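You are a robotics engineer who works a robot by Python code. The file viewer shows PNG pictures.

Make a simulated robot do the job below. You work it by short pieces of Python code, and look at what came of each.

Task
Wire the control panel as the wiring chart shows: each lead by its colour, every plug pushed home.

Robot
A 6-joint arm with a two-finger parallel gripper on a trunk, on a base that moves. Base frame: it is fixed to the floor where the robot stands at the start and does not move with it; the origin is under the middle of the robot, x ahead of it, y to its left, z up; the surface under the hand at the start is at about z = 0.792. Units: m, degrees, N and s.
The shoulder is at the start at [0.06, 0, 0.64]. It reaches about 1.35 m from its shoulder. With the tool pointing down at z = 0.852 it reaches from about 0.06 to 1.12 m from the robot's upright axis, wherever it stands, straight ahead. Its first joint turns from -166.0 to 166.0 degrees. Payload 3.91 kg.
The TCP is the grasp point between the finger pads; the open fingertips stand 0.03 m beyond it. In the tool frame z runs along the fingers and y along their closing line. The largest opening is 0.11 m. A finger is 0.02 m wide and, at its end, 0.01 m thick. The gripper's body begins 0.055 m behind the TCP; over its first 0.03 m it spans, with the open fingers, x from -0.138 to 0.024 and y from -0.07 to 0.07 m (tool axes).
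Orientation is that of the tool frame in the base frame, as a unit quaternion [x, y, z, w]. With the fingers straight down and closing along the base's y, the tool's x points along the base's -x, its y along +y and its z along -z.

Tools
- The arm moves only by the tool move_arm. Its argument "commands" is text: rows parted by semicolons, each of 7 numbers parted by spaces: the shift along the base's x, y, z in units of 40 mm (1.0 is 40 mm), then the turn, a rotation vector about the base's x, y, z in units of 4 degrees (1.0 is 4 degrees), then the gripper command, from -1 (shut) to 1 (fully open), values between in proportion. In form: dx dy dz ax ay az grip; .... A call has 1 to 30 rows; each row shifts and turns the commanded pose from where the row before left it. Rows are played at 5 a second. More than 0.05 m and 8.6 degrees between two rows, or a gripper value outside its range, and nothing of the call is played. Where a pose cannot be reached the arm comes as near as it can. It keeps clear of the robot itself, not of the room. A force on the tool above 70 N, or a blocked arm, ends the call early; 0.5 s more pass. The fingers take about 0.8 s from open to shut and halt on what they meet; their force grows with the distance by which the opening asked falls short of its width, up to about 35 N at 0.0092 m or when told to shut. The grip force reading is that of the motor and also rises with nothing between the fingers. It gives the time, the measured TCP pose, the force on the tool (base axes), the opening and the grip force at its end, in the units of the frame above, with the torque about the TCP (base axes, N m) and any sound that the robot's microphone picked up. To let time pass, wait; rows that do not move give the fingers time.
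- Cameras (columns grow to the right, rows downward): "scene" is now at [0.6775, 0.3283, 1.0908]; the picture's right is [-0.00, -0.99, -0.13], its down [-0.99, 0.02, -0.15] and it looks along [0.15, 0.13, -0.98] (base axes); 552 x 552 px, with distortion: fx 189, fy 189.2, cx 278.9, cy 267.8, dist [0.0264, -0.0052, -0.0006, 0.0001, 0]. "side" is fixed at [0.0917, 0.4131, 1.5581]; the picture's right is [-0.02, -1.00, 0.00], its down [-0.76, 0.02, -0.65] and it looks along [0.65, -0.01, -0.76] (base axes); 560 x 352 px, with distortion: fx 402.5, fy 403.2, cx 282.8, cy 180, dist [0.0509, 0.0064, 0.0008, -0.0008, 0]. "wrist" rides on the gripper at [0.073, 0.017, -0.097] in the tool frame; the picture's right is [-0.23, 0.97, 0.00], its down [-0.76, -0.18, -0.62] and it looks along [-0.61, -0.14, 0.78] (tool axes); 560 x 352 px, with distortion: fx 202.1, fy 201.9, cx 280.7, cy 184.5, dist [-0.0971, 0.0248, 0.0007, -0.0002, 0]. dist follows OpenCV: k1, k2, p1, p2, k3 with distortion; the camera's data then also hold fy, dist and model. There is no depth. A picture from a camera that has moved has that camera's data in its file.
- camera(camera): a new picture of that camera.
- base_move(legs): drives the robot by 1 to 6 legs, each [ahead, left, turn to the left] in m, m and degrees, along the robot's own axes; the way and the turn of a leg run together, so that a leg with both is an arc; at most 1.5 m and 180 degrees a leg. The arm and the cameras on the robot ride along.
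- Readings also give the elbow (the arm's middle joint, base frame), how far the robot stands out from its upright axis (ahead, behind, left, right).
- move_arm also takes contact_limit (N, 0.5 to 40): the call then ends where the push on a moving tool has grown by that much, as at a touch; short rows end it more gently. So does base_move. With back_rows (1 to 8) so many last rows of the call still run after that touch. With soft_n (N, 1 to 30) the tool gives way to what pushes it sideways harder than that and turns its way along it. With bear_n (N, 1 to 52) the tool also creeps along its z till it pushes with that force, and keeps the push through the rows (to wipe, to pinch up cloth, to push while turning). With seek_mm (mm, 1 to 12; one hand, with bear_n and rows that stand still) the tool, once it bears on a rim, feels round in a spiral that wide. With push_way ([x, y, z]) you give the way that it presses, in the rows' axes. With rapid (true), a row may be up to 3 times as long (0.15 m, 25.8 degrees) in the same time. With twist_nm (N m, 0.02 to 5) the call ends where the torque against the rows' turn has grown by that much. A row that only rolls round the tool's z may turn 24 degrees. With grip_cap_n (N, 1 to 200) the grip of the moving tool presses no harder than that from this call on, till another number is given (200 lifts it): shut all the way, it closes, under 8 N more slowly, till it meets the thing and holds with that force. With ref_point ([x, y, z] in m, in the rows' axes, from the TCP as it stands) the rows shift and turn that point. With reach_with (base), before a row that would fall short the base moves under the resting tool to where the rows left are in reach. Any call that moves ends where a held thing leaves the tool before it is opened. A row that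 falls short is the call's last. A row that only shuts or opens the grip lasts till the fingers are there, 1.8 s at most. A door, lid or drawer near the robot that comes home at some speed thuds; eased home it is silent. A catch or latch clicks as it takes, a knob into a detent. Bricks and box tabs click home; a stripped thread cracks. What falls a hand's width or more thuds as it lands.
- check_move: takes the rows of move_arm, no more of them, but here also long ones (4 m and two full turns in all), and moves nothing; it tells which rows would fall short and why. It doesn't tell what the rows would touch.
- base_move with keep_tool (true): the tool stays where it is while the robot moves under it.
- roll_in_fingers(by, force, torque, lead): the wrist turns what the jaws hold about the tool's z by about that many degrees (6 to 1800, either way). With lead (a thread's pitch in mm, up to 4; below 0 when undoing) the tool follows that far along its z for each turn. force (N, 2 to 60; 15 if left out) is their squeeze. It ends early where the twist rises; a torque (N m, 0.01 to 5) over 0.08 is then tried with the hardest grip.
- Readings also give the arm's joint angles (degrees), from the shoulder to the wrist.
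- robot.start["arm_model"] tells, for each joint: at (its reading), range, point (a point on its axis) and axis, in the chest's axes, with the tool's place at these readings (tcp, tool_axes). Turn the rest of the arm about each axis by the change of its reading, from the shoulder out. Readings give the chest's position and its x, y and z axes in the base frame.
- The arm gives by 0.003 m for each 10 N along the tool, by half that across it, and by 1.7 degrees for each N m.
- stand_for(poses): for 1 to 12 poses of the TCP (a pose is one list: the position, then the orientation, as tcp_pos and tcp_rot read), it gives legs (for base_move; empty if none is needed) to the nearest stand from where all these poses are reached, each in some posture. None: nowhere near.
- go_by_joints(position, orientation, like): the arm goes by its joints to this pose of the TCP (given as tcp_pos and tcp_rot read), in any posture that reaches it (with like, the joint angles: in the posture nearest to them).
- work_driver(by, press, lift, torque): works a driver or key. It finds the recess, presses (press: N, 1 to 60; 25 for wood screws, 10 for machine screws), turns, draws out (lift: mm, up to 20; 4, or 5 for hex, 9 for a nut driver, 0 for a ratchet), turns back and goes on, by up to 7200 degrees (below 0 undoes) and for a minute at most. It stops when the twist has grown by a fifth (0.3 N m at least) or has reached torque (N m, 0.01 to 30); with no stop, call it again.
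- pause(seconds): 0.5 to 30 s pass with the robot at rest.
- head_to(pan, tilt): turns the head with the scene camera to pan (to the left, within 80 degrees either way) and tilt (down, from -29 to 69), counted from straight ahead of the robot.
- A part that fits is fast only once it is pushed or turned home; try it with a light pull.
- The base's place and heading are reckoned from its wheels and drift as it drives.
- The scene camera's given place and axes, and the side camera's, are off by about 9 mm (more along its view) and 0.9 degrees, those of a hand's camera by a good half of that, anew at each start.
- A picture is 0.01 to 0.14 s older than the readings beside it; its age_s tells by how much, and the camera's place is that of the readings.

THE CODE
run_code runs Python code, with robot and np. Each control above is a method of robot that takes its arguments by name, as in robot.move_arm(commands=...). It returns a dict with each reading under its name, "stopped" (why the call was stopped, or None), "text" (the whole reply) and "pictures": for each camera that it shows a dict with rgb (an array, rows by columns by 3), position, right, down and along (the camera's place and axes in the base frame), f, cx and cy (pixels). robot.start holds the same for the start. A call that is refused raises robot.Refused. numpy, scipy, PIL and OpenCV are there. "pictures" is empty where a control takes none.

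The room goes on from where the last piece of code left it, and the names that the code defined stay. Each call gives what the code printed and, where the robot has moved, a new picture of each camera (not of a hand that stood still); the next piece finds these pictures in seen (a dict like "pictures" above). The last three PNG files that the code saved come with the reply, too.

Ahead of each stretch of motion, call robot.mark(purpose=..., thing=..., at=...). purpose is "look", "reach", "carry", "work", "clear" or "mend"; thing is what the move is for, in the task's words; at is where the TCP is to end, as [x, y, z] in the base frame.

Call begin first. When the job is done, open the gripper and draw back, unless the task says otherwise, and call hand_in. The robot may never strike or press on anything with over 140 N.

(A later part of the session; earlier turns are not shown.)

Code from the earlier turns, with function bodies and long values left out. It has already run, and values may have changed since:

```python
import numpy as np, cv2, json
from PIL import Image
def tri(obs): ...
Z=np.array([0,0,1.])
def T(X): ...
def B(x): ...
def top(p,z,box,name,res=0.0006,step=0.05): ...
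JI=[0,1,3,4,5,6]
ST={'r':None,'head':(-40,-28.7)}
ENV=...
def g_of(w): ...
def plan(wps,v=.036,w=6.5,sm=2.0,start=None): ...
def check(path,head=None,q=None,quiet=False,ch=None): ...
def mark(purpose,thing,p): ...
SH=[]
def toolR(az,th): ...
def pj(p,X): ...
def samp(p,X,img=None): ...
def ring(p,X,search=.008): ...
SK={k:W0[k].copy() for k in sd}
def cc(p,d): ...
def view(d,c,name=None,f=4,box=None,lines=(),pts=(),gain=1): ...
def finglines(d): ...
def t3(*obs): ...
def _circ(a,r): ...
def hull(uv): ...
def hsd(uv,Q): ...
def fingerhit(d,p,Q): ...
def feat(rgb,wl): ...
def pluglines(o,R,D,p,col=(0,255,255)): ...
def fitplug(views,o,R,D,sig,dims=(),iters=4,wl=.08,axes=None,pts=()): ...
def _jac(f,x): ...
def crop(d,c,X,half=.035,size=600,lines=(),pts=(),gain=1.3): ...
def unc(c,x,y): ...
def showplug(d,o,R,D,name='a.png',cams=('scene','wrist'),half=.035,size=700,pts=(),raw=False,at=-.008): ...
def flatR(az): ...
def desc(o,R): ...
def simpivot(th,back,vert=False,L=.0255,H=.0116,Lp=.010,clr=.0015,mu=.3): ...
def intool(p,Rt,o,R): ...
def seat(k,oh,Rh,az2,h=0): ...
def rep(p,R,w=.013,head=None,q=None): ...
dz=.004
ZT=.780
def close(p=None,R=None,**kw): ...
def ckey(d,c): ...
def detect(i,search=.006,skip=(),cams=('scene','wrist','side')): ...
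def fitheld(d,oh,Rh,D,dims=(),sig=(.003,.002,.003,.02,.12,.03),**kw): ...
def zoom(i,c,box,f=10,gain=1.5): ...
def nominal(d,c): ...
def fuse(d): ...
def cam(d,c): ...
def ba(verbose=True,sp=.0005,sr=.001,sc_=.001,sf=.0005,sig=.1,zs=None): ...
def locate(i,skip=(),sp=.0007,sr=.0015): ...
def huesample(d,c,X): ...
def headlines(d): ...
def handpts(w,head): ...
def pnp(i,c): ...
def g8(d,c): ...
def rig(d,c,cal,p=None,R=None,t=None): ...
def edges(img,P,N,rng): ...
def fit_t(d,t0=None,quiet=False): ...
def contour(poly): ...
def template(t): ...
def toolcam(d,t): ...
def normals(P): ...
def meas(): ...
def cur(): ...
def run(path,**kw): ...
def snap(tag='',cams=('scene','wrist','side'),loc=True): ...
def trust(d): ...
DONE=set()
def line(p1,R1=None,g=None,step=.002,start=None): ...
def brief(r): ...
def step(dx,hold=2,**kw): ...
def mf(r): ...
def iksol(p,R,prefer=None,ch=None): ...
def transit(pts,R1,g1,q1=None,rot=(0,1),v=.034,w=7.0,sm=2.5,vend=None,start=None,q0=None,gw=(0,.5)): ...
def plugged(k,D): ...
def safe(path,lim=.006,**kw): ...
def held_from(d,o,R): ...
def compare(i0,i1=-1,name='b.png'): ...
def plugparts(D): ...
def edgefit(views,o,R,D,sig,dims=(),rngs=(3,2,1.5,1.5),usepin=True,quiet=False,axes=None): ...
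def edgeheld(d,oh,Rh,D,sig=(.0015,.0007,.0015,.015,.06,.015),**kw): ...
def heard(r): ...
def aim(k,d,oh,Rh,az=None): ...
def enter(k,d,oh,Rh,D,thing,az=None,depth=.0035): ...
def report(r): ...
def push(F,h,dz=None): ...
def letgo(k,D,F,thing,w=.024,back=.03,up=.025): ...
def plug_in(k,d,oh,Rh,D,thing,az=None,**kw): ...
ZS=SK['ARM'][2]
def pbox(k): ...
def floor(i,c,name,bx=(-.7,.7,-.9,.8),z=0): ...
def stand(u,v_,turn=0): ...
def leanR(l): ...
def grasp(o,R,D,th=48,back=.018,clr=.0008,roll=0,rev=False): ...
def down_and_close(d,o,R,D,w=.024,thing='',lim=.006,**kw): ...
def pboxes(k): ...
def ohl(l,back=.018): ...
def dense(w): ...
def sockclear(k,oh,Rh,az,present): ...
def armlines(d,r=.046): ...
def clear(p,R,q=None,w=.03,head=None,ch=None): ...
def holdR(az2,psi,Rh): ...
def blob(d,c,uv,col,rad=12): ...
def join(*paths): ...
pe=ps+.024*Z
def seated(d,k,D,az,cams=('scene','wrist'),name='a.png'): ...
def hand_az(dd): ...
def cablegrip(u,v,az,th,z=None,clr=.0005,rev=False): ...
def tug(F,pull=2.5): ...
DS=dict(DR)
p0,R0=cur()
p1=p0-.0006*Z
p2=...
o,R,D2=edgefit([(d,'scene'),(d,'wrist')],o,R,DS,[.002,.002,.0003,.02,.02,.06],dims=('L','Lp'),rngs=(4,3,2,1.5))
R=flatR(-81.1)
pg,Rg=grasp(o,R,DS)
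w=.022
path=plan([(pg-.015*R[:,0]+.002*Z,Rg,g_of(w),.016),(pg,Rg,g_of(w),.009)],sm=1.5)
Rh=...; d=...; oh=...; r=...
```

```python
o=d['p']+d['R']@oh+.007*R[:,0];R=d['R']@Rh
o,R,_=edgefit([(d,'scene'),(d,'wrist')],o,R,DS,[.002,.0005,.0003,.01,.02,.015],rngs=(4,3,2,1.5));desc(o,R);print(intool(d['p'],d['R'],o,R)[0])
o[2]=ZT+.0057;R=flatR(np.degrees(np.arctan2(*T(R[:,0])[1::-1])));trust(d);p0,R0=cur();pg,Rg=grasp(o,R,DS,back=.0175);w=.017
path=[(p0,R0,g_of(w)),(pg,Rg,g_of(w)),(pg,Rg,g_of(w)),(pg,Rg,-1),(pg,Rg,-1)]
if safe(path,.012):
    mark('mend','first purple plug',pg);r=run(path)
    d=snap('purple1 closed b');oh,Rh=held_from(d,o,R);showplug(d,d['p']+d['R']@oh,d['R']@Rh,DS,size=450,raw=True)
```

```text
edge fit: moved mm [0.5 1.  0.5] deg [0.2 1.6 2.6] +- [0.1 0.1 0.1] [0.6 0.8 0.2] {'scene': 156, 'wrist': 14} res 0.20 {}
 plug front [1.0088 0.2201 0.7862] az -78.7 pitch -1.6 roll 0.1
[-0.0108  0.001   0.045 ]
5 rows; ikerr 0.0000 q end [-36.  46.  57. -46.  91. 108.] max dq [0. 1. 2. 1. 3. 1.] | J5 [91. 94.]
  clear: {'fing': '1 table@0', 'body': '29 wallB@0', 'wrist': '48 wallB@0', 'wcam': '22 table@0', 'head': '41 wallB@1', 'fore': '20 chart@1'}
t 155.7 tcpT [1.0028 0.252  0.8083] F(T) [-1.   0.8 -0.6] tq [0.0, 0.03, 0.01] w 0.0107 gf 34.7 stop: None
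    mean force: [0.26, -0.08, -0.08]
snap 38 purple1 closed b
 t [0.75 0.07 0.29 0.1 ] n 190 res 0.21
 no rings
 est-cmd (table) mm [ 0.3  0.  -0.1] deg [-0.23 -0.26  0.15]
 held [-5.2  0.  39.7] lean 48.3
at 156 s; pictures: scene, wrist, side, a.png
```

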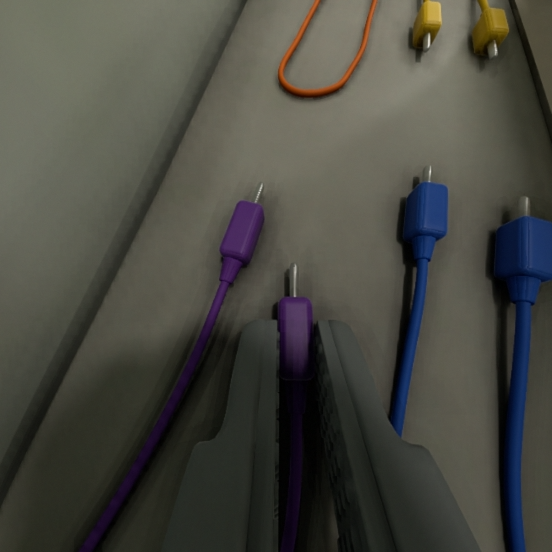

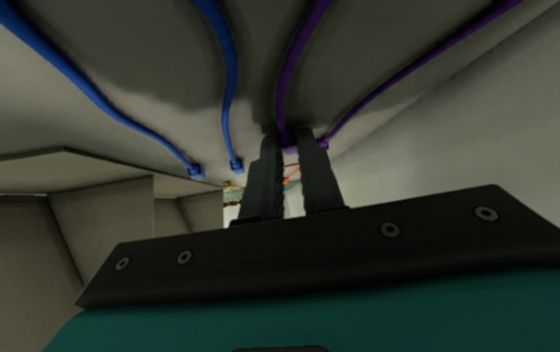

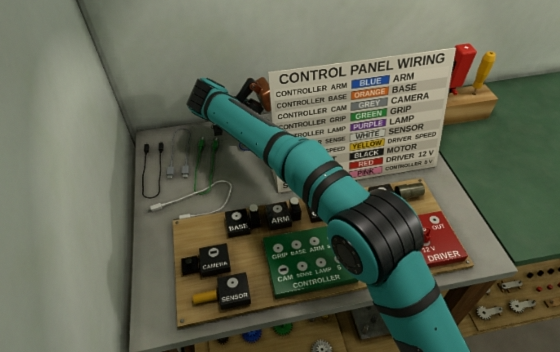

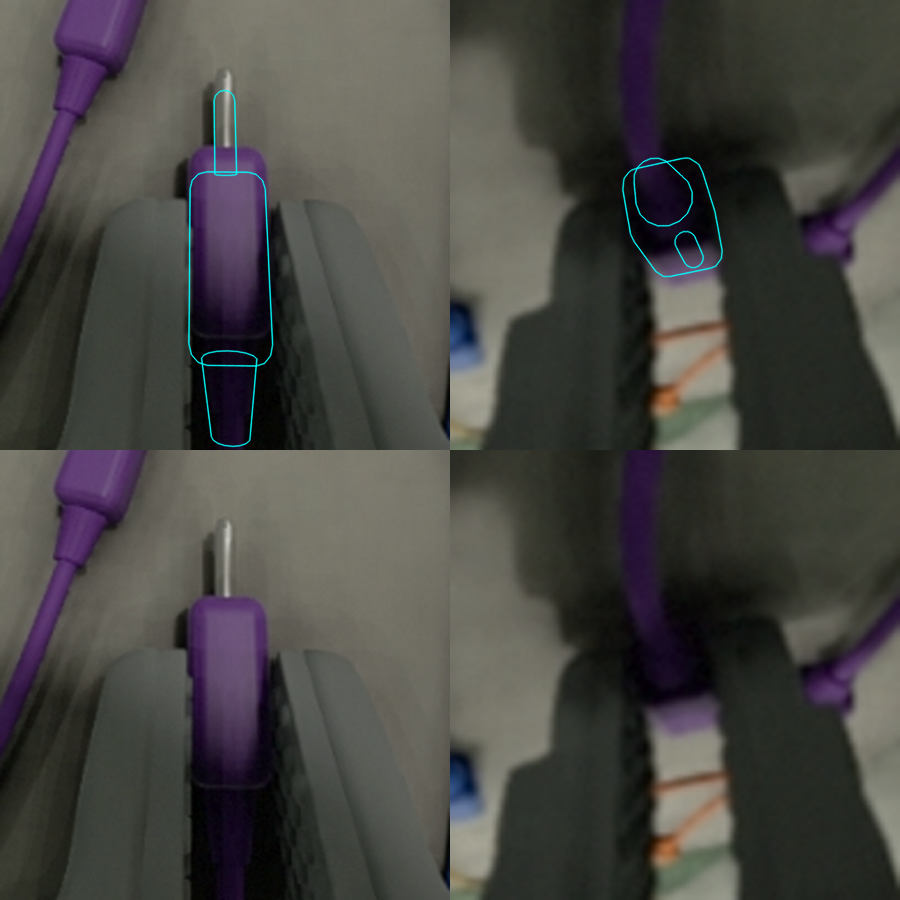

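```python
oh,Rh=edgeheld(d,oh+.0035*Rh[:,0],Rh,DS,sig=(.0015,.0005,.0004,.01,.02,.01))
print({k:(len(P),r_) for k,(P,r_) in handpts(.012,ST['head']).items()})
H=handpts(.012,ST['head'])['head'][0];print('head x',H[:,0].min(),H[:,0].max(),'y',H[:,1].min(),H[:,1].max(),'z',H[:,2].min(),H[:,2].max())
print('cam in tool',d['R'].T@(cam(d,'scene')['position']-d['p']))
for az in (100,105,110):
    ps,Rs=seat('LAMP',oh,Rh,az);X=T(ps+H@Rs.T);low=X[X[:,2]<ZS+.02];print(az,'low head part u',low[:,0].min(),low[:,0].max(),'v',low[:,1].min(),low[:,1].max(),'z',X[:,2].min()-ZS);rep(ps,Rs,.012)
ims=[view(SH[i],'side',None,6,bx,lines=headlines(SH[i])) for i,bx in ((33,(270,215,370,315)),(20,(290,180,390,280)))]
Image.fromarray(np.hstack(ims)).save('a.png')
```

```text
edge fit: moved mm [-0.   0.1  0.8] deg [0.2 2.2 0.3] +- [0.1 0.1 0.1] [0.6 0.8 0.2] {'scene': 141, 'wrist': 13} res 0.16 {}
 in hand [-8.1  0.1 41.8] lean 50.4 side 0.3 roll -0.2 tip [-17.    0.2  52.5]
{'fing': (112, 0), 'body': (108, 0), 'flange': (3, 0.043), 'wrist': (1, 0.06), 'wcam': (1, 0.018), 'head': (88, 0), 'neck': (2, 0.018)}
head x -0.10710032876685471 -0.049521152511112866 y -0.04042549302387108 0.03968588129825624 z -0.10434935673949308 -0.03455408096889896
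cam in tool [-0.0532  0.0054 -0.0132]
100 low head part u 0.5913122169108587 0.6700710408679135 v 0.19784471810824678 0.2166472292461515 z 0.01690550066272245
 q [-36.   6. 111. -39.  77. -61.] err 0.0000 {'fing': '8 lamp', 'body': '29 Pc5V', 'head': '13 sv2'}
105 low head part u 0.5828453191398293 0.6600812627154421 v 0.19496463665054492 0.2180072258498746 z 0.01690550066272245
 q [-37.   5. 112. -40.  75. 172.] err 0.6485 {'fing': '8 lamp', 'body': '31 Pc5V', 'head': '17 ctrl'}
110 low head part u 0.5748857161434829 0.6500109671707056 v 0.19099386037507557 0.2184913807211633 z 0.01690550066272245
 q [-37.   4. 114. -42.  72. 172.] err 0.6317 {'fing': '8 lamp', 'body': '35 Pc5V', 'head': '10 Pc5V'}
at 156 s; pictures: a.png
```

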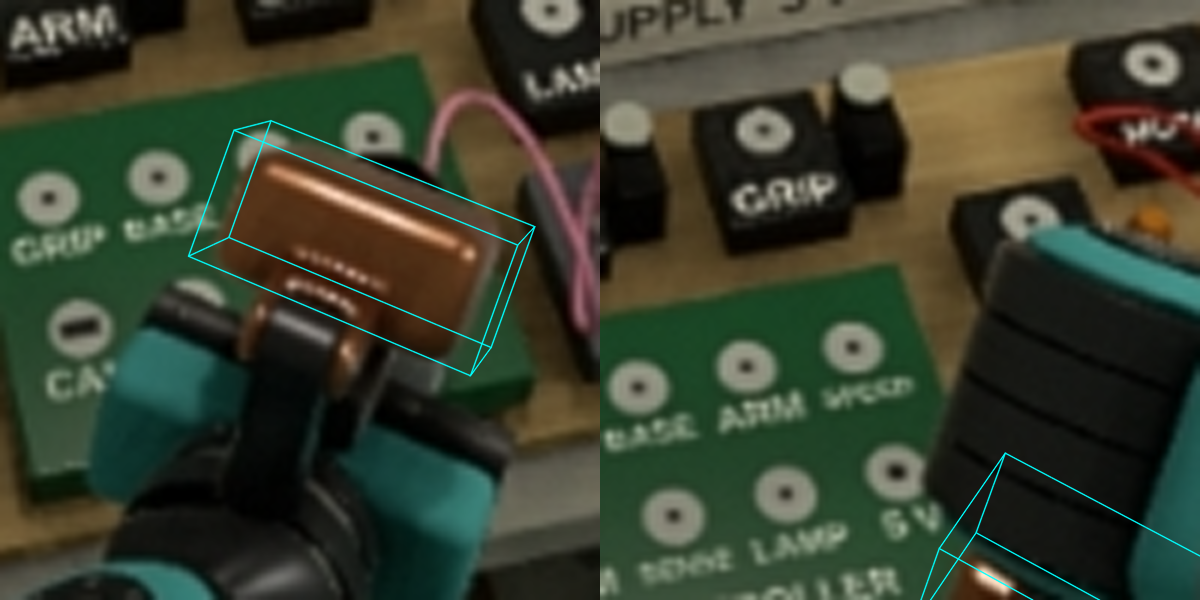

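```python
for i,l in ((10,leanR(48)),(11,leanR(48)),(24,leanR(158)),(25,leanR(158))):
    s=SH[i];Rp=s['R']@l;print(i,T(s['p']),'a',np.round(T(Rp[:,0]),2),'c',np.round(T(Rp[:,2]),2),np.round(np.array(s['r']['joint angles'])[JI]))
print(np.round(np.c_[T(holdR(90,0,np.eye(3))[:,0]),T(holdR(90,45,np.eye(3))[:,0]),T(holdR(90,90,np.eye(3))[:,0])].T,2), np.round(T(holdR(90,90,np.eye(3))[:,2]),2))
Image.fromarray(np.hstack([cv2.resize(SH[i][c]['rgb'],(int(500*SH[i][c]['rgb'].shape[1]/SH[i][c]['rgb'].shape[0]),500)) for i,c in ((10,'scene'),(10,'side'))])).save('a.png')
Image.fromarray(np.hstack([cv2.resize(SH[i][c]['rgb'],(int(500*SH[i][c]['rgb'].shape[1]/SH[i][c]['rgb'].shape[0]),500)) for i,c in ((25,'scene'),(25,'side'))])).save('b.png')
```

```text
10 [0.5746 0.1699 1.1953] a [-0.   -0.24 -0.97] c [-0.   -0.97  0.24] [-21.  -5.  85.  28.  95. 103.]
11 [0.5753 0.1694 1.1958] a [-0.   -0.24 -0.97] c [-0.   -0.97  0.24] [-21.  -5.  85.  28.  95. 103.]
24 [0.555  0.2334 1.21  ] a [-0.27 -0.39 -0.88] c [-0.51 -0.72  0.47] [-30. -13.  93.  24.  68. -39.]
25 [0.555  0.2334 1.21  ] a [-0.27 -0.39 -0.88] c [-0.51 -0.72  0.47] [-30. -13.  93.  24.  68. -39.]
[[ 0.    0.   -1.  ]
 [ 0.    0.71 -0.71]
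 [ 0.    1.   -0.  ]] [0. 0. 1.]
at 156 s; pictures: a.png, b.png
```

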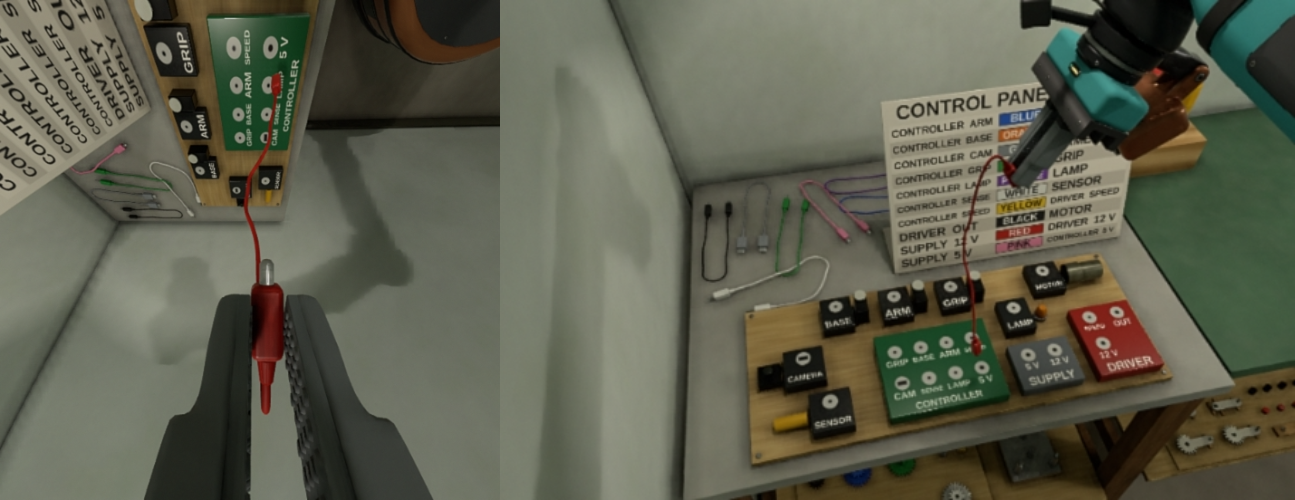

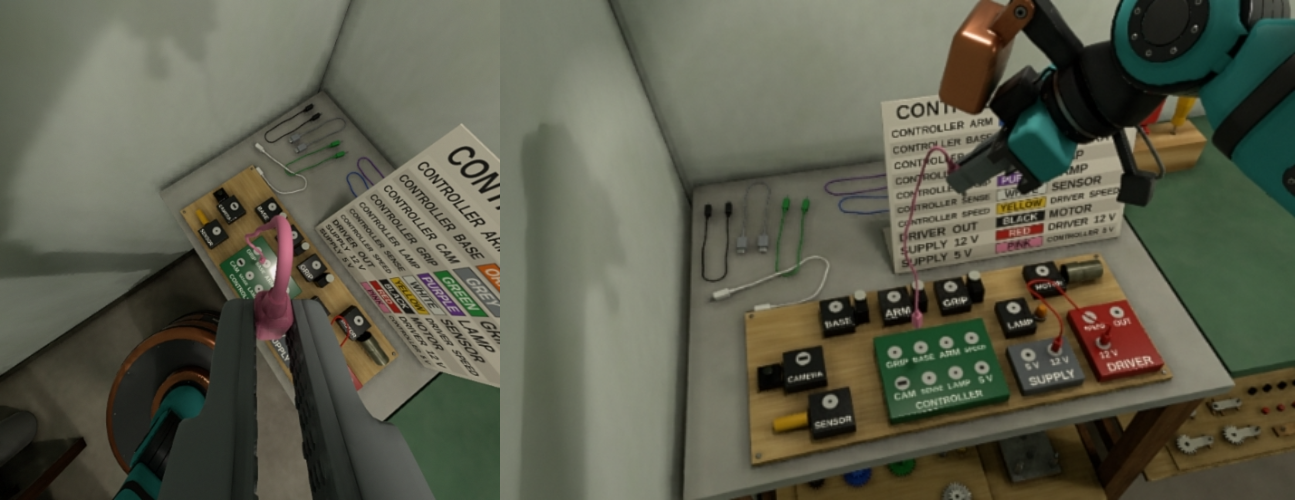

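```python
Rh=leanR(49.5);oh=np.array([-.0078,0,.042])
for az in range(-180,180,15):
    ps,Rs=seat('LAMP',oh,Rh,az);so=iksol(ps,Rs);print(az,len(so),end='')
    if so:rep(ps,Rs,.012,q=so[0])
    else:print()
print({k:(np.round(b[0]-b[2],3),np.round(b[0]+b[2],3)) for k,b in ENV.items() if k in('bulb','motor','mot2','lamp','driver','sv1','sv2','sv3','cam','cam2','sensor','sens2','gripb','block','tools','tool2','table2')})
view(SH[33],'scene','a.png',f=4,box=(250,120,500,350))
```

```text
-180 2 q [ -26.  -10.  129.  -25.   23. -146.] err 0.0000 {'fing': '8 lamp', 'body': '23 Ps12V', 'flange': '53 Ps5V', 'head': '-2 Ps5V'}
-165 1 q [-21. -10. 129.  10.  21. 167.] err 0.0000 {'fing': '8 lamp', 'body': '23 Ps5V', 'flange': '53 Ps12V', 'head': '-2 Ps12V'}
-150 2 q [-16.  -9. 128.  36.  28. 127.] err 0.0000 {'fing': '7 bulb', 'body': '23 Ps5V', 'flange': '53 Ps12V', 'head': '-2 Ps12V', 'neck': '50 Pd12V'}
-135 2 q [-12.  -7. 126.  46.  39. 104.] err 0.0000 {'fing': '6 bulb', 'body': '23 Ps12V', 'flange': '56 Pd12V', 'head': '-6 Pd12V', 'neck': '30 Pd12V'}
-120 2 q [ -9.  -3. 123.  48.  51.  89.] err 0.0000 {'fing': '8 lamp', 'body': '23 Ps12V', 'flange': '57 Pd12V', 'head': '-3 Pd12V', 'neck': '33 Pd12V'}
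-105 2 q [ -8.   0. 119.  47.  61.  78.] err 0.0000 {'fing': '8 lamp', 'body': '27 Ps12V', 'head': '9 Pd12V', 'neck': '55 Pd12V'}
-90 2 q [ -7.   4. 115.  43.  71.  68.] err 0.0000 {'fing': '8 lamp', 'body': '41 Pd12V', 'head': '5 mot2'}
-75 2 q [ -8.   7. 110.  39.  80.  59.] err 0.0000 {'fing': '8 lamp', 'body': '50 Pd12V', 'head': '5 mot2', 'neck': '54 mot2'}
-60 2 q [-10.  11. 106.  34.  88.  49.] err 0.0000 {'fing': '6 bulb', 'body': '59 bulb', 'wrist': '43 strut', 'head': '5 mot2', 'neck': '56 mot2', 'fore': '57 strut'}
-45 2 q [-12.  14. 102.  28.  94.  40.] err 0.0000 {'fing': '7 bulb', 'body': '46 chart', 'flange': '44 strut', 'wrist': '12 strut', 'head': '5 mot2', 'neck': '23 chart', 'fore': '26 strut'}
-30 2 q [-14.  16.  99.  21. 100.  30.] err 0.0000 {'fing': '8 lamp', 'body': '41 chart', 'flange': '23 strut', 'wrist': '-13 strut', 'head': '-3 chart', 'neck': '-3 chart', 'fore': '1 strut'}
-15 1 q [-17.  18.  97.  14. 104.  19.] err 0.0000 {'fing': '8 lamp', 'body': '42 sv1', 'flange': '10 strut', 'wrist': '-28 strut', 'head': '-4 chart', 'neck': '-19 chart', 'fore': '-14 strut'}
0 1 q [-20.  18.  95.   6. 106.   8.] err 0.0000 {'fing': '8 lamp', 'body': '40 sv1', 'flange': '6 strut', 'wrist': '-33 strut', 'head': '0 chart', 'neck': '-19 chart', 'fore': '-19 strut'}
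15 1 q [-23.  19.  95.  -2. 107.  -3.] err 0.0000 {'fing': '8 lamp', 'body': '40 sv1', 'flange': '10 strut', 'wrist': '-28 strut', 'head': '-3 chart', 'neck': '-20 chart', 'fore': '-14 strut'}
30 1 q [-26.  18.  96. -10. 105. -14.] err 0.0000 {'fing': '8 lamp', 'body': '40 sv1', 'flange': '23 strut', 'wrist': '-13 strut', 'head': '-3 chart', 'neck': '-3 chart', 'fore': '1 strut'}
45 2 q [-29.  17.  98. -18. 102. -25.] err 0.0000 {'fing': '8 lamp', 'body': '40 sv1', 'flange': '45 strut', 'wrist': '16 strut', 'head': '4 sv2', 'neck': '22 chart', 'fore': '30 strut'}
60 2 q [-32.  15. 101. -25.  97. -35.] err 0.0000 {'fing': '8 lamp', 'body': '40 sv1', 'wrist': '55 strut', 'head': '2 sv2', 'neck': '42 sv2'}
75 2 q [-34.  12. 104. -31.  91. -45.] err 0.0000 {'fing': '8 lamp', 'body': '40 sv1', 'head': '4 sv2', 'neck': '42 sv2'}
90 2 q [-36.   9. 108. -36.  84. -54.] err 0.0000 {'fing': '8 lamp', 'body': '33 Pc5V', 'head': '3 sv2', 'neck': '51 sv2'}
105 2 q [-37.   6. 113. -41.  75. -63.] err 0.0000 {'fing': '8 lamp', 'body': '29 Pc5V', 'head': '15 ctrl'}
120 2 q [-37.   2. 117. -45.  66. -73.] err 0.0000 {'fing': '8 lamp', 'body': '30 Ps5V', 'flange': '57 Pc5V', 'head': '-2 Pc5V', 'neck': '54 Pc5V'}
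135 2 q [-36.  -2. 121. -48.  56. -84.] err 0.0000 {'fing': '8 lamp', 'body': '23 Ps5V', 'flange': '53 Pc5V', 'head': '-2 Pc5V', 'neck': '38 Pc5V'}
150 2 q [-34.  -5. 124. -48.  44. -97.] err 0.0000 {'fing': '8 lamp', 'body': '23 Ps5V', 'flange': '55 Pc5V', 'head': '-3 Pc5V', 'neck': '45 Pc5V'}
165 2 q [ -31.   -8.  127.  -42.   33. -115.] err 0.0000 {'fing': '8 lamp', 'body': '23 Ps12V', 'flange': '53 Ps5V', 'head': '-2 Ps5V'}
{'driver': (array([ 0.51 , -0.081,  0.792]), array([0.628, 0.018, 0.814])), 'lamp': (array([0.608, 0.077, 0.792]), array([0.667, 0.125, 0.814])), 'bulb': (array([0.627, 0.053, 0.792]), array([0.648, 0.074, 0.828])), 'motor': (array([0.67 , 0.002, 0.792]), array([0.73 , 0.056, 0.814])), 'mot2': (array([ 0.682, -0.08 ,  0.792]), array([0.715, 0.   , 0.824])), 'gripb': (array([0.67 , 0.164, 0.792]), array([0.729, 0.213, 0.814])), 'sv1': (array([0.68 , 0.136, 0.792]), array([0.724, 0.158, 0.837])), 'sv2': (array([0.68 , 0.232, 0.792]), array([0.724, 0.254, 0.837])), 'sv3': (array([0.68 , 0.328, 0.792]), array([0.724, 0.35 , 0.837])), 'cam': (array([0.587, 0.409, 0.792]), array([0.646, 0.466, 0.814])), 'cam2': (array([0.598, 0.474, 0.792]), array([0.632, 0.51 , 0.816])), 'sensor': (array([0.51 , 0.379, 0.792]), array([0.569, 0.436, 0.814])), 'sens2': (array([0.527, 0.44 , 0.792]), array([0.546, 0.497, 0.814])), 'table2': (array([ 0.5  , -1.2  ,  0.724]), array([ 1.09 , -0.19 ,  0.784])), 'block': (array([ 0.928, -0.392,  0.776]), array([ 0.992, -0.195,  0.85 ])), 'tools': (array([ 0.938, -0.268,  0.85 ]), array([ 0.984, -0.215,  1.008])), 'tool2': (array([ 0.947, -0.342,  0.85 ]), array([ 0.977, -0.312,  0.98 ]))}
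at 156 s; pictures: a.png
```

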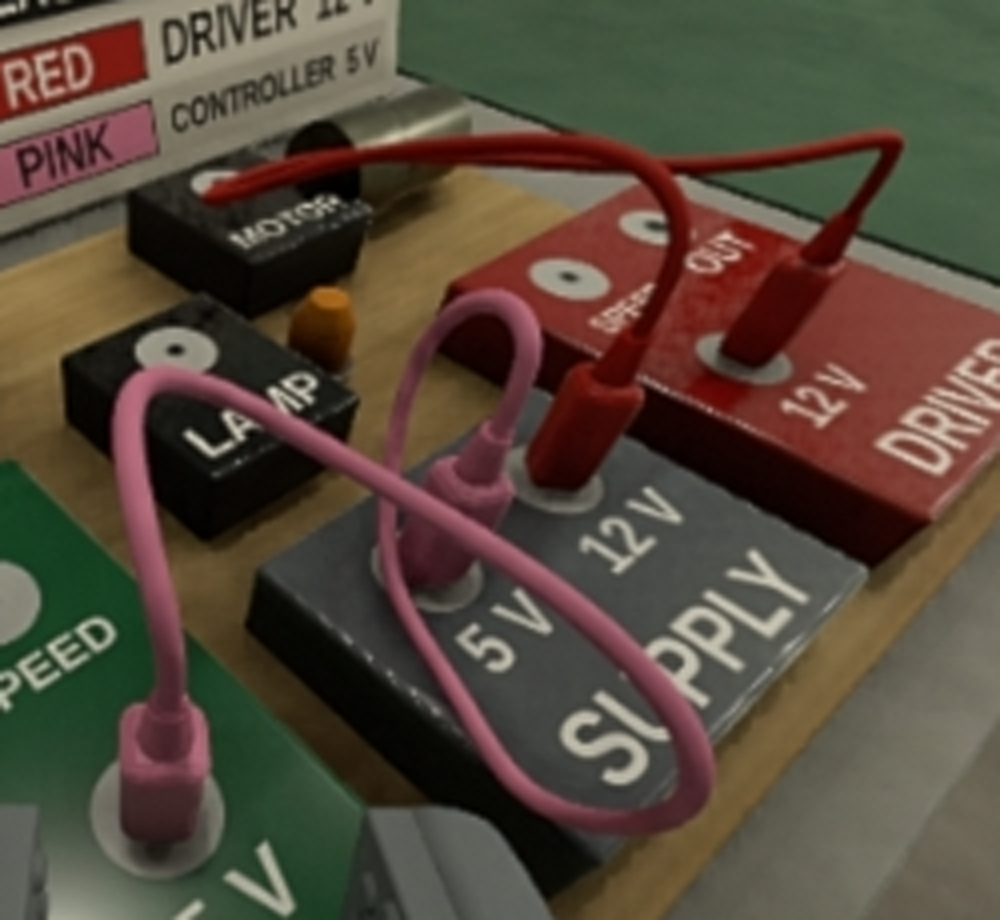

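```python
trust(d);p0,R0=cur()
Rd=holdR(20,35,Rh)
wps=[(p0+B([-.002,.015,.04]),R0,-1,.018),(B([.995,.31,.98]),toolR(-55,48),-1,.034),(B([.985,.34,1.12]),toolR(-30,50),-1,.03),(B([.86,.37,1.19]),toolR(-8,35),-1,.032),(B([.71,.36,1.20]),toolR(10,10),-1,.03),(B([.635,.32,1.20]),Rd,-1,.018)]
path=plan(wps,sm=3)
if safe(path,.012):
    mark('carry','purple lead',path[-1][0]);r=run(path+[path[-1]]*2);d=snap('purple hang')
    view(d,'side','a.png',f=4,box=(200,40,400,300))
```

```text
29 rows; ikerr 0.0000 q end [-41.  12.  62.   1. 111.  10.] max dq [1. 2. 1. 5. 4. 5.] | J5 [ 74. 111.]
  clear: {'fing': '4 table@0', 'body': '30 wallB@0', 'wcam': '25 table@0', 'head': '41 wallB@0', 'fore': '22 chart@0'}
t 163.2 tcpT [0.6347 0.3183 1.2023] F(T) [ 0.4 -0.6  0.5] tq [0.0, 0.02, -0.01] w 0.0107 gf 34.9 stop: None
    mean force: [-0.29, 0.17, -0.09]
snap 39 purple hang
 t [-0.84  1.56  1.63  0.11] n 198 res 0.47
 rings 14 + 13 bad 0 shift [ 0.1  0.  -0.3  0.2  0.4 -0.6] res 0.5
 est-cmd (table) mm [-0.2 -1.5  1.5] deg [-0.34  0.34 -0.09]
at 163 s; pictures: scene, wrist, side, a.png
```

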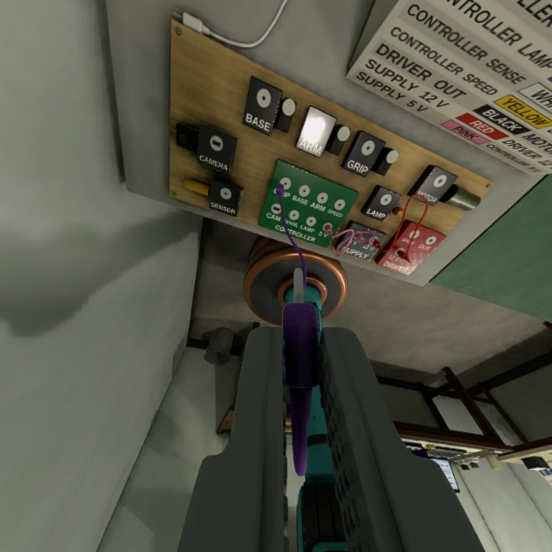

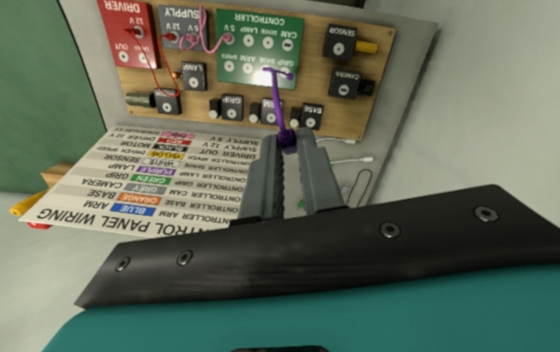

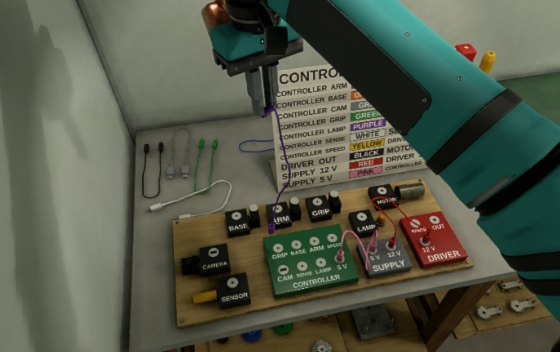

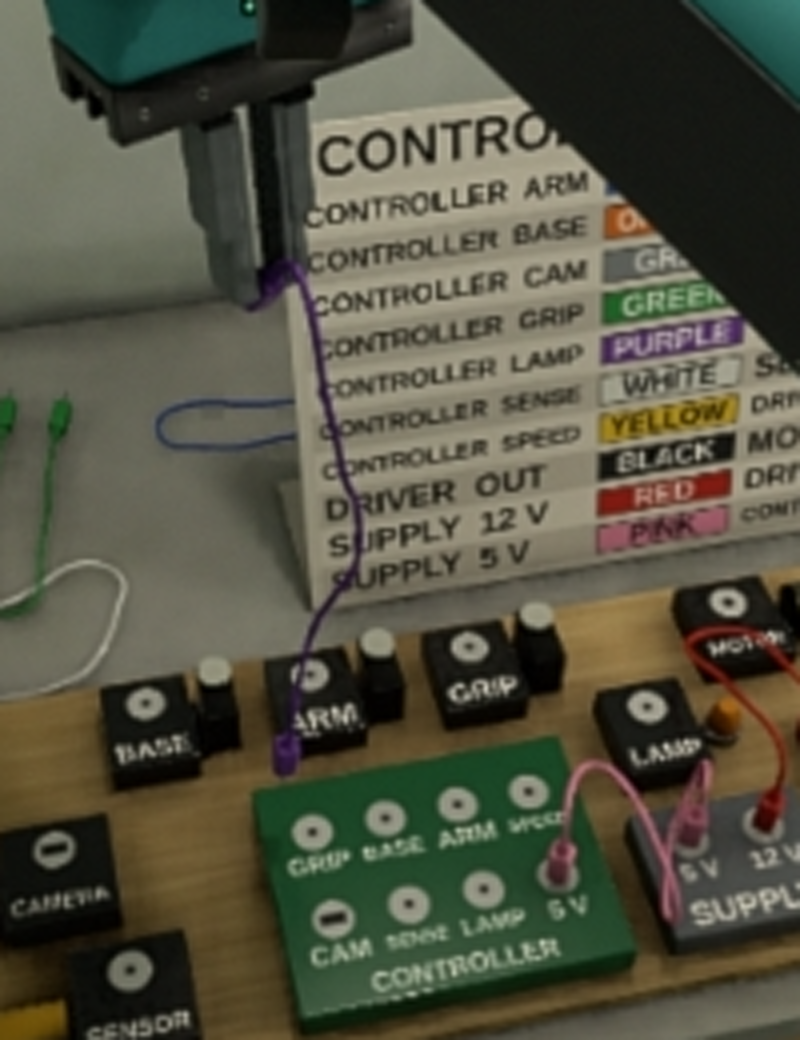

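```python
Image.fromarray(np.hstack([view(d,'scene',None,12,(260,170,300,210)),view(d,'wrist',None,12,(265,55,305,95)),view(d,'side',None,12,(252,208,292,248))])).save('a.png')
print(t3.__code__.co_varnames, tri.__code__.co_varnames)
X=t3((cam(d,'scene'),(279,190)),(cam(d,'side'),(271.3,227.6)));print(X)
```

```text
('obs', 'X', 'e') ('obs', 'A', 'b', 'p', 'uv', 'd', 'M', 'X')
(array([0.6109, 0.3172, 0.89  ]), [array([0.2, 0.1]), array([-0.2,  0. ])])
at 163 s; pictures: a.png
```

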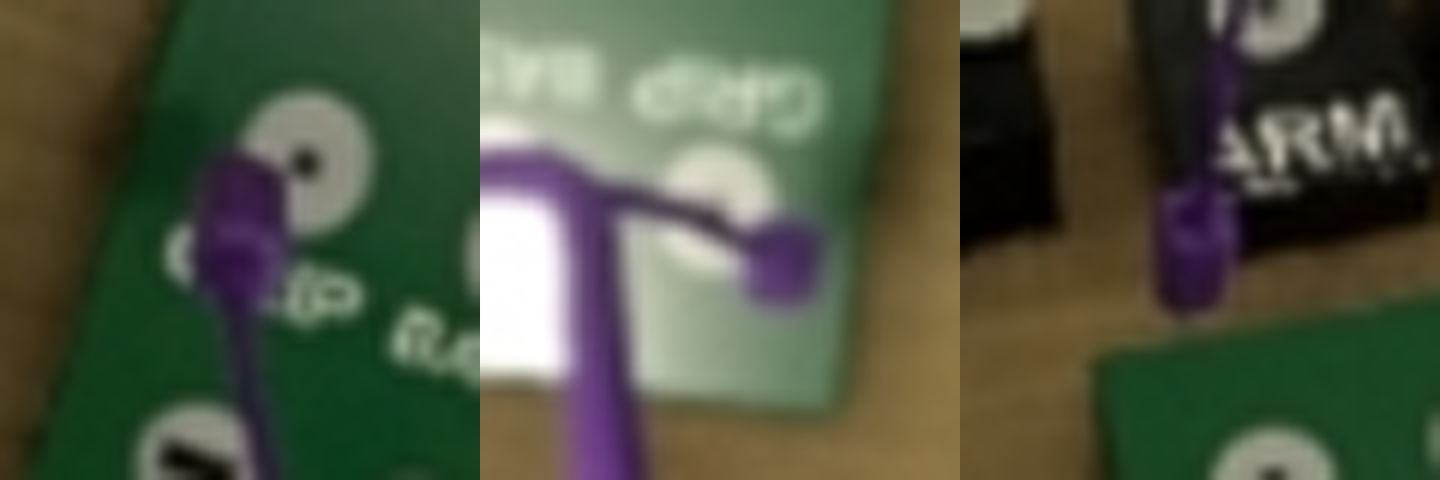

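```python
d=snap('purple hang b')
def hang(d,col,uv_scene,uv_side):
    a=blob(d,'scene',uv_scene,col);b=blob(d,'side',uv_side,col);X,e=t3((cam(d,'scene'),a),(cam(d,'side'),b));print('hanging plug',X,np.round(e,1),np.round(a,1),np.round(b,1));return X
X=hang(d,d['scene']['rgb'][190,279],(279,190),(271,228))
trust(d);p0,R0=cur();sh=B([.585-X[0]-.002,.305-X[1]-.002,0]);dz=X[2]-.027-ZS
ps,Rs=seat('LAMP',oh,Rh,104);pe=ps+.028*Z;print(T(pe),T(sh),dz)
p2=p0+sh-(dz+.004)*Z
wps=[(p0+sh-(dz-.018)*Z,R0,-1,.012),(p2,R0,-1,.010),(p2+B([.012,-.06,-.025]),holdR(35,33,Rh),-1,.02),(B([.635,.18,1.06]),holdR(62,25,Rh),-1,.026),(B([.64,.14,.96]),holdR(90,10,Rh),-1,.028),(pe+.02*Z,Rs,-1,.026),(pe,Rs,-1,.012)]
path=plan(wps,sm=2)
if np.linalg.norm(sh)<.05 and safe(path,.01):
    mark('carry','first purple plug',pe);r=run(path+[path[-1]]);d=snap('purple1 above LAMP')
    oh,Rh=edgeheld(d,oh,Rh,DS);showplug(d,d['p']+d['R']@oh,d['R']@Rh,DS,size=450,raw=True,at=0)
    print('tip-socket',T(d['p']+d['R']@(oh+Rh[:,0]*DS['Lp'])-SK['LAMP'])*1000)
```

```text
snap 40 purple hang b
 t [-0.85  1.56  1.62  0.11] n 198 res 0.48
 rings 14 + 14 bad 0 shift [ 0.1  0.  -0.3  0.3  0.2 -0.5] res 0.5
 est-cmd (table) mm [-0.1 -1.4  1.4] deg [-0.33  0.3  -0.11]
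Traceback (most recent call last):
  File "code93", line 4, in <module>
    X=hang(d,d['scene']['rgb'][190,279],(279,190),(271,228))
  File "code93", line 3, in hang
    a=blob(d,'scene',uv_scene,col);b=blob(d,'side',uv_side,col);X,e=t3((cam(d,'scene'),a),(cam(d,'side'),b));print('hanging plug',X,np.round(e,1),np.round(a,1),np.round(b,1));return X
  File "code57", line 4, in blob
    img=d[c]['rgb'].astype(float);x,y=np.round(uv).astype(int);sub=img[y-rad:y+rad+1,x-rad:x+rad+1];F=feat(sub,0)[...,:2];m=(np.linalg.norm(F-col,axis=-1)<.07).astype('u1');dt=cv2.distanceTransform(m,cv2.DIST_L2,3);w=(dt>.7*dt.max())*dt
                                                                                                                                            ~^~~~
ValueError: operands could not be broadcast together with shapes (25,25,2) (3,)
at 166 s; pictures: none, as the robot has not moved
```

```python
d=snap('purple hang c')
def hang(d,uv_scene,uv_side,rgb=None,c2='side',c1='scene'):
    f=lambda c,uv:feat(d[c]['rgb'][int(round(uv[1])),int(round(uv[0]))] if rgb is None else np.array(rgb),0)[:2]
    a=blob(d,c1,uv_scene,f(c1,uv_scene));b=blob(d,c2,uv_side,f(c2,uv_side));X,e=t3((cam(d,c1),a),(cam(d,c2),b));print('hanging plug',X,np.round(e,1),np.round(a,1),np.round(b,1));return X
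for i in (39,40,41):X=hang(SH[i],(279,190),(271,228),rgb=(85,45,105))
```

```text
snap 41 purple hang c
 t [-0.84  1.56  1.63  0.1 ] n 197 res 0.46
 rings 14 + 14 bad 0 shift [ 0.1  0.1 -0.4  0.2  0.2 -0.5] res 0.4
 est-cmd (table) mm [-0.1 -1.4  1.4] deg [-0.34  0.3  -0.11]
hanging plug [0.6111 0.3171 0.8859] [[-0. -0.]
 [ 0. -0.]] [279.4 189.3] [271.2 228.7]
hanging plug [0.5941 0.3077 0.8851] [[ 0.1  0.1]
 [-0.1  0. ]] [281.  201.5] [277.6 235.2]
hanging plug [0.5937 0.3077 0.8838] [[ 0.  0.]
 [-0.  0.]] [281.  201.5] [277.6 235.7]
at 166 s; pictures: none, as the robot has not moved
```

```python
trust(d);p0,R0=cur();sh=B([.586-X[0],.305-X[1],0]);dz=X[2]-.027-ZS
ps,Rs=seat('LAMP',oh,Rh,104);pe=ps+.028*Z;print(T(pe),T(sh),dz)
p2=p0+sh-(dz+.004)*Z
wps=[(p0+sh-(dz-.018)*Z,R0,-1,.012),(p2,R0,-1,.010),(p2+B([.012,-.06,-.025]),holdR(35,33,Rh),-1,.02),(B([.635,.18,1.06]),holdR(62,25,Rh),-1,.026),(B([.64,.14,.96]),holdR(90,10,Rh),-1,.028),(pe+.02*Z,Rs,-1,.026),(pe,Rs,-1,.012)]
path=plan(wps,sm=2)
if np.linalg.norm(sh)<.05 and safe(path,.01):
    mark('carry','first purple plug',pe);r=run(path+[path[-1]]);d=snap('purple1 above LAMP')
    oh,Rh=edgeheld(d,oh,Rh,DS);showplug(d,d['p']+d['R']@oh,d['R']@Rh,DS,size=450,raw=True,at=0)
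    print('tip-socket',T(d['p']+d['R']@(oh+Rh[:,0]*DS['Lp'])-SK['LAMP'])*1000)
```

```text
[0.6443 0.1236 0.8787] [-0.0077 -0.0027  0.    ] 0.04309642115963508
24 rows; ikerr 0.0000 q end [-37.   5. 110. -41.  78. -65.] max dq [1. 1. 3. 4. 3. 7.] | J5 [ 78. 111.]
  clear: {'fing': '28 sv1@23', 'head': '21 Pc5V@23'}
t 171.1 tcpT [0.6449 0.1235 0.8788] F(T) [ 0.8 -0.3  0.1] tq [0.0, -0.01, 0.04] w 0.0107 gf 35.2 stop: None
snap 42 purple1 above LAMP
 t [-1.95  0.01  0.54  0.22] n 198 res 0.21
 rings 2 + 2 bad 0 shift [-0.3  0.2 -0.2  0.2 -0.3 -0.2] res 0.4
 est-cmd (table) mm [0.3 0.4 0.1] deg [ 0.    0.27 -0.19]
 edge fit: moved mm [ 0.3 -0.   0.5] deg [-0.1 -3.  -0.1] +- [0.1 0.1 0.2] [0.8 0.8 0.2] {'scene': 145, 'wrist': 12} res 0.12 {}
 in hand [-8.3 -0.  41.9] lean 46.5 side -0.1 roll 0.1 tip [-18.   -0.   52.1]
tip-socket [-0.2537  1.5928 13.797 ]
at 171 s; pictures: scene, wrist, side, a.png
```

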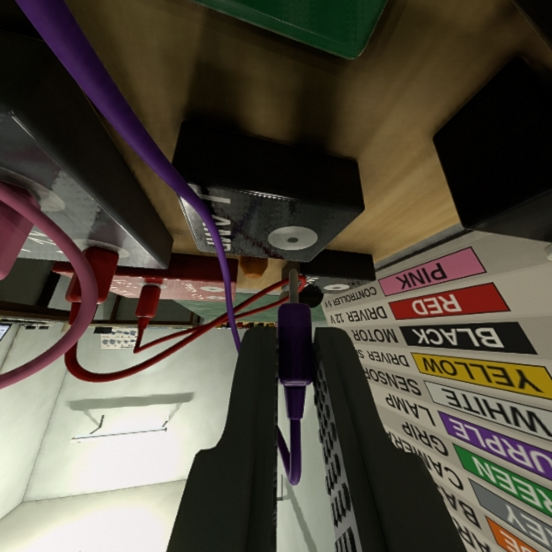

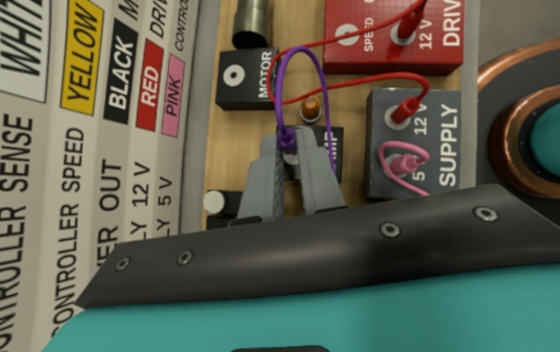

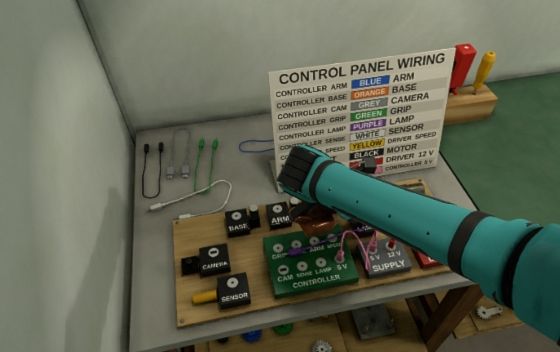

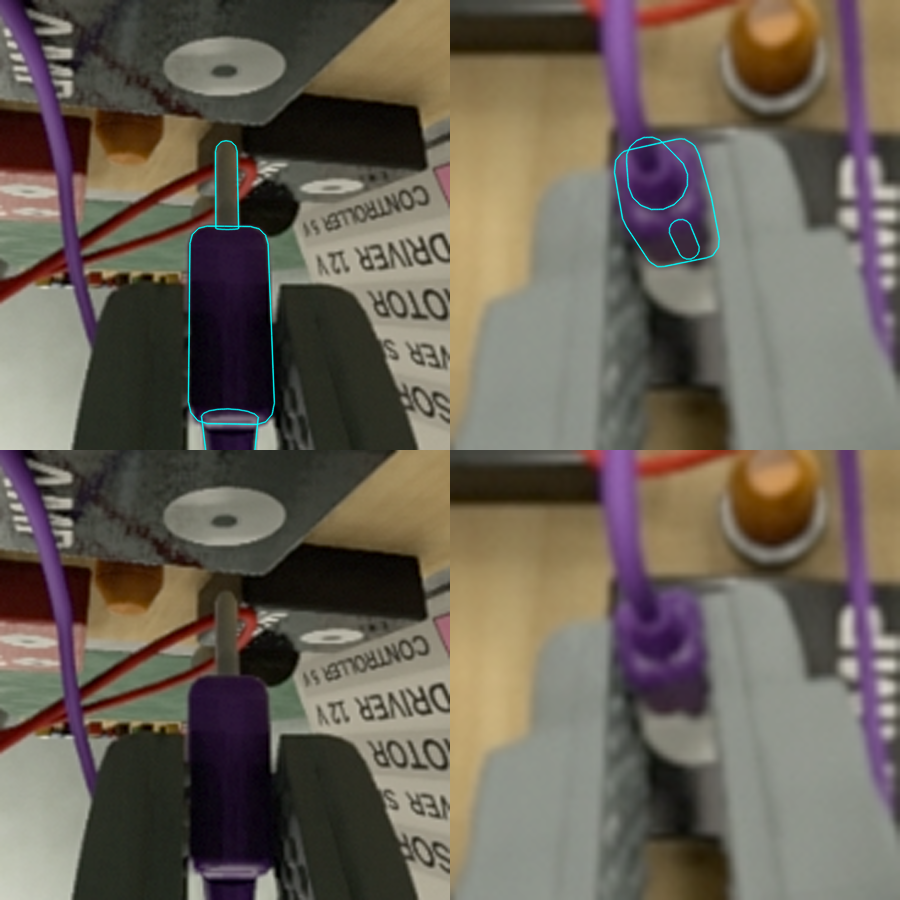

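```python
oh=np.array([-.0081,0,.0419]);Rh=leanR(47.5);rep(*seat('LAMP',oh,Rh,104),.012)
r=plug_in('LAMP', d, oh, Rh, DS, 'purple plug in LAMP',az=104,back=.035,up=.02)
print(DONE);d=SH[-1]
if r:seated(d,'LAMP',DS,104);top(cam(d,'side'),ZS+.006,(.50,.70,.14,.36),'b.png',res=.0003,step=.02)
```

```text
q [-37.   6. 112. -43.  77. -62.] err 0.0000 {'fing': '7 lamp', 'body': '25 Pc5V', 'head': '11 ctrl', 'neck': '58 ctrl'}
shift [ -0.5   0.5 -28.7]
t 172.7 tcpT [0.6444 0.1245 0.8618] F(T) [1.2 1.6 0.9] tq [0.05, 0.01, 0.01] w 0.0107 gf 34.9 stop: None
    mean force: [0.22, 0.97, 1.78]
   F [0.4 0.9 1.8] front h 11.8 []
t 174.8 tcpT [0.6439 0.1243 0.8504] F(T) [ 3.   0.9 12. ] tq [-0.15, -0.17, 0.08] w 0.0107 gf 34.9 stop: None
    mean force: [2.59, 1.41, 12.61]
    heard: snap
   F [ 2.8  0.9 12.6] front h 0.4 ['heard: snap']
t 175.9 tcpT [0.6443 0.1242 0.8506] F(T) [0.9 2.  3.7] tq [-0.03, -0.02, 0.0] w 0.0107 gf 34.9 stop: None
    mean force: [-0.06, 1.25, 5.27]
   pull [0.2 1.2 5.3] rose 0.2 []
t 176.8 tcpT [0.6443 0.1236 0.85  ] F(T) [-1.   1.7 -5.5] tq [0.18, 0.1, -0.02] w 0.0107 gf 35.3 stop: None
    mean force: [-1.21, 2.46, -4.85]
   pull [-0.7  2.6 -4.8] rose -0.6 []
t 177.9 tcpT [0.6451 0.1252 0.8507] F(T) [-0.5 -0.2  0.2] tq [0.0, 0.01, 0.04] w 0.0239 gf 0.1 stop: None
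t 179.3 tcpT [0.637  0.1485 0.8961] F(T) [-0.1  0.   0.3] tq [0.01, 0.02, 0.0] w 0.0239 gf 0.2 stop: None
snap 43 left LAMP
 t [-1.84  0.11  0.52 -0.04] n 198 res 0.45
 rings 2 + 2 bad 0 shift [ 0.3 -0.2 -0.7 -0.   0.5  0.3] res 0.9
 est-cmd (table) mm [-0.8 -0.2 -0.5] deg [-0.07 -0.08  0.01]
{'d12V', 'c5V', 's12V', 's5V', 'LAMP'}
 edge fit: moved mm [-0.4  0.2 -0.2] deg [ 1.7 -0.3  0.1] +- [0.2 0.1 0.2] [1.4 0.8 0.4] {'scene': 85, 'wrist': 31} res 0.10 {}
LAMP front face over the socket, mm [-0.1 -0.3  0.4]
at 179 s; pictures: scene, wrist, side, a.png, b.png
```

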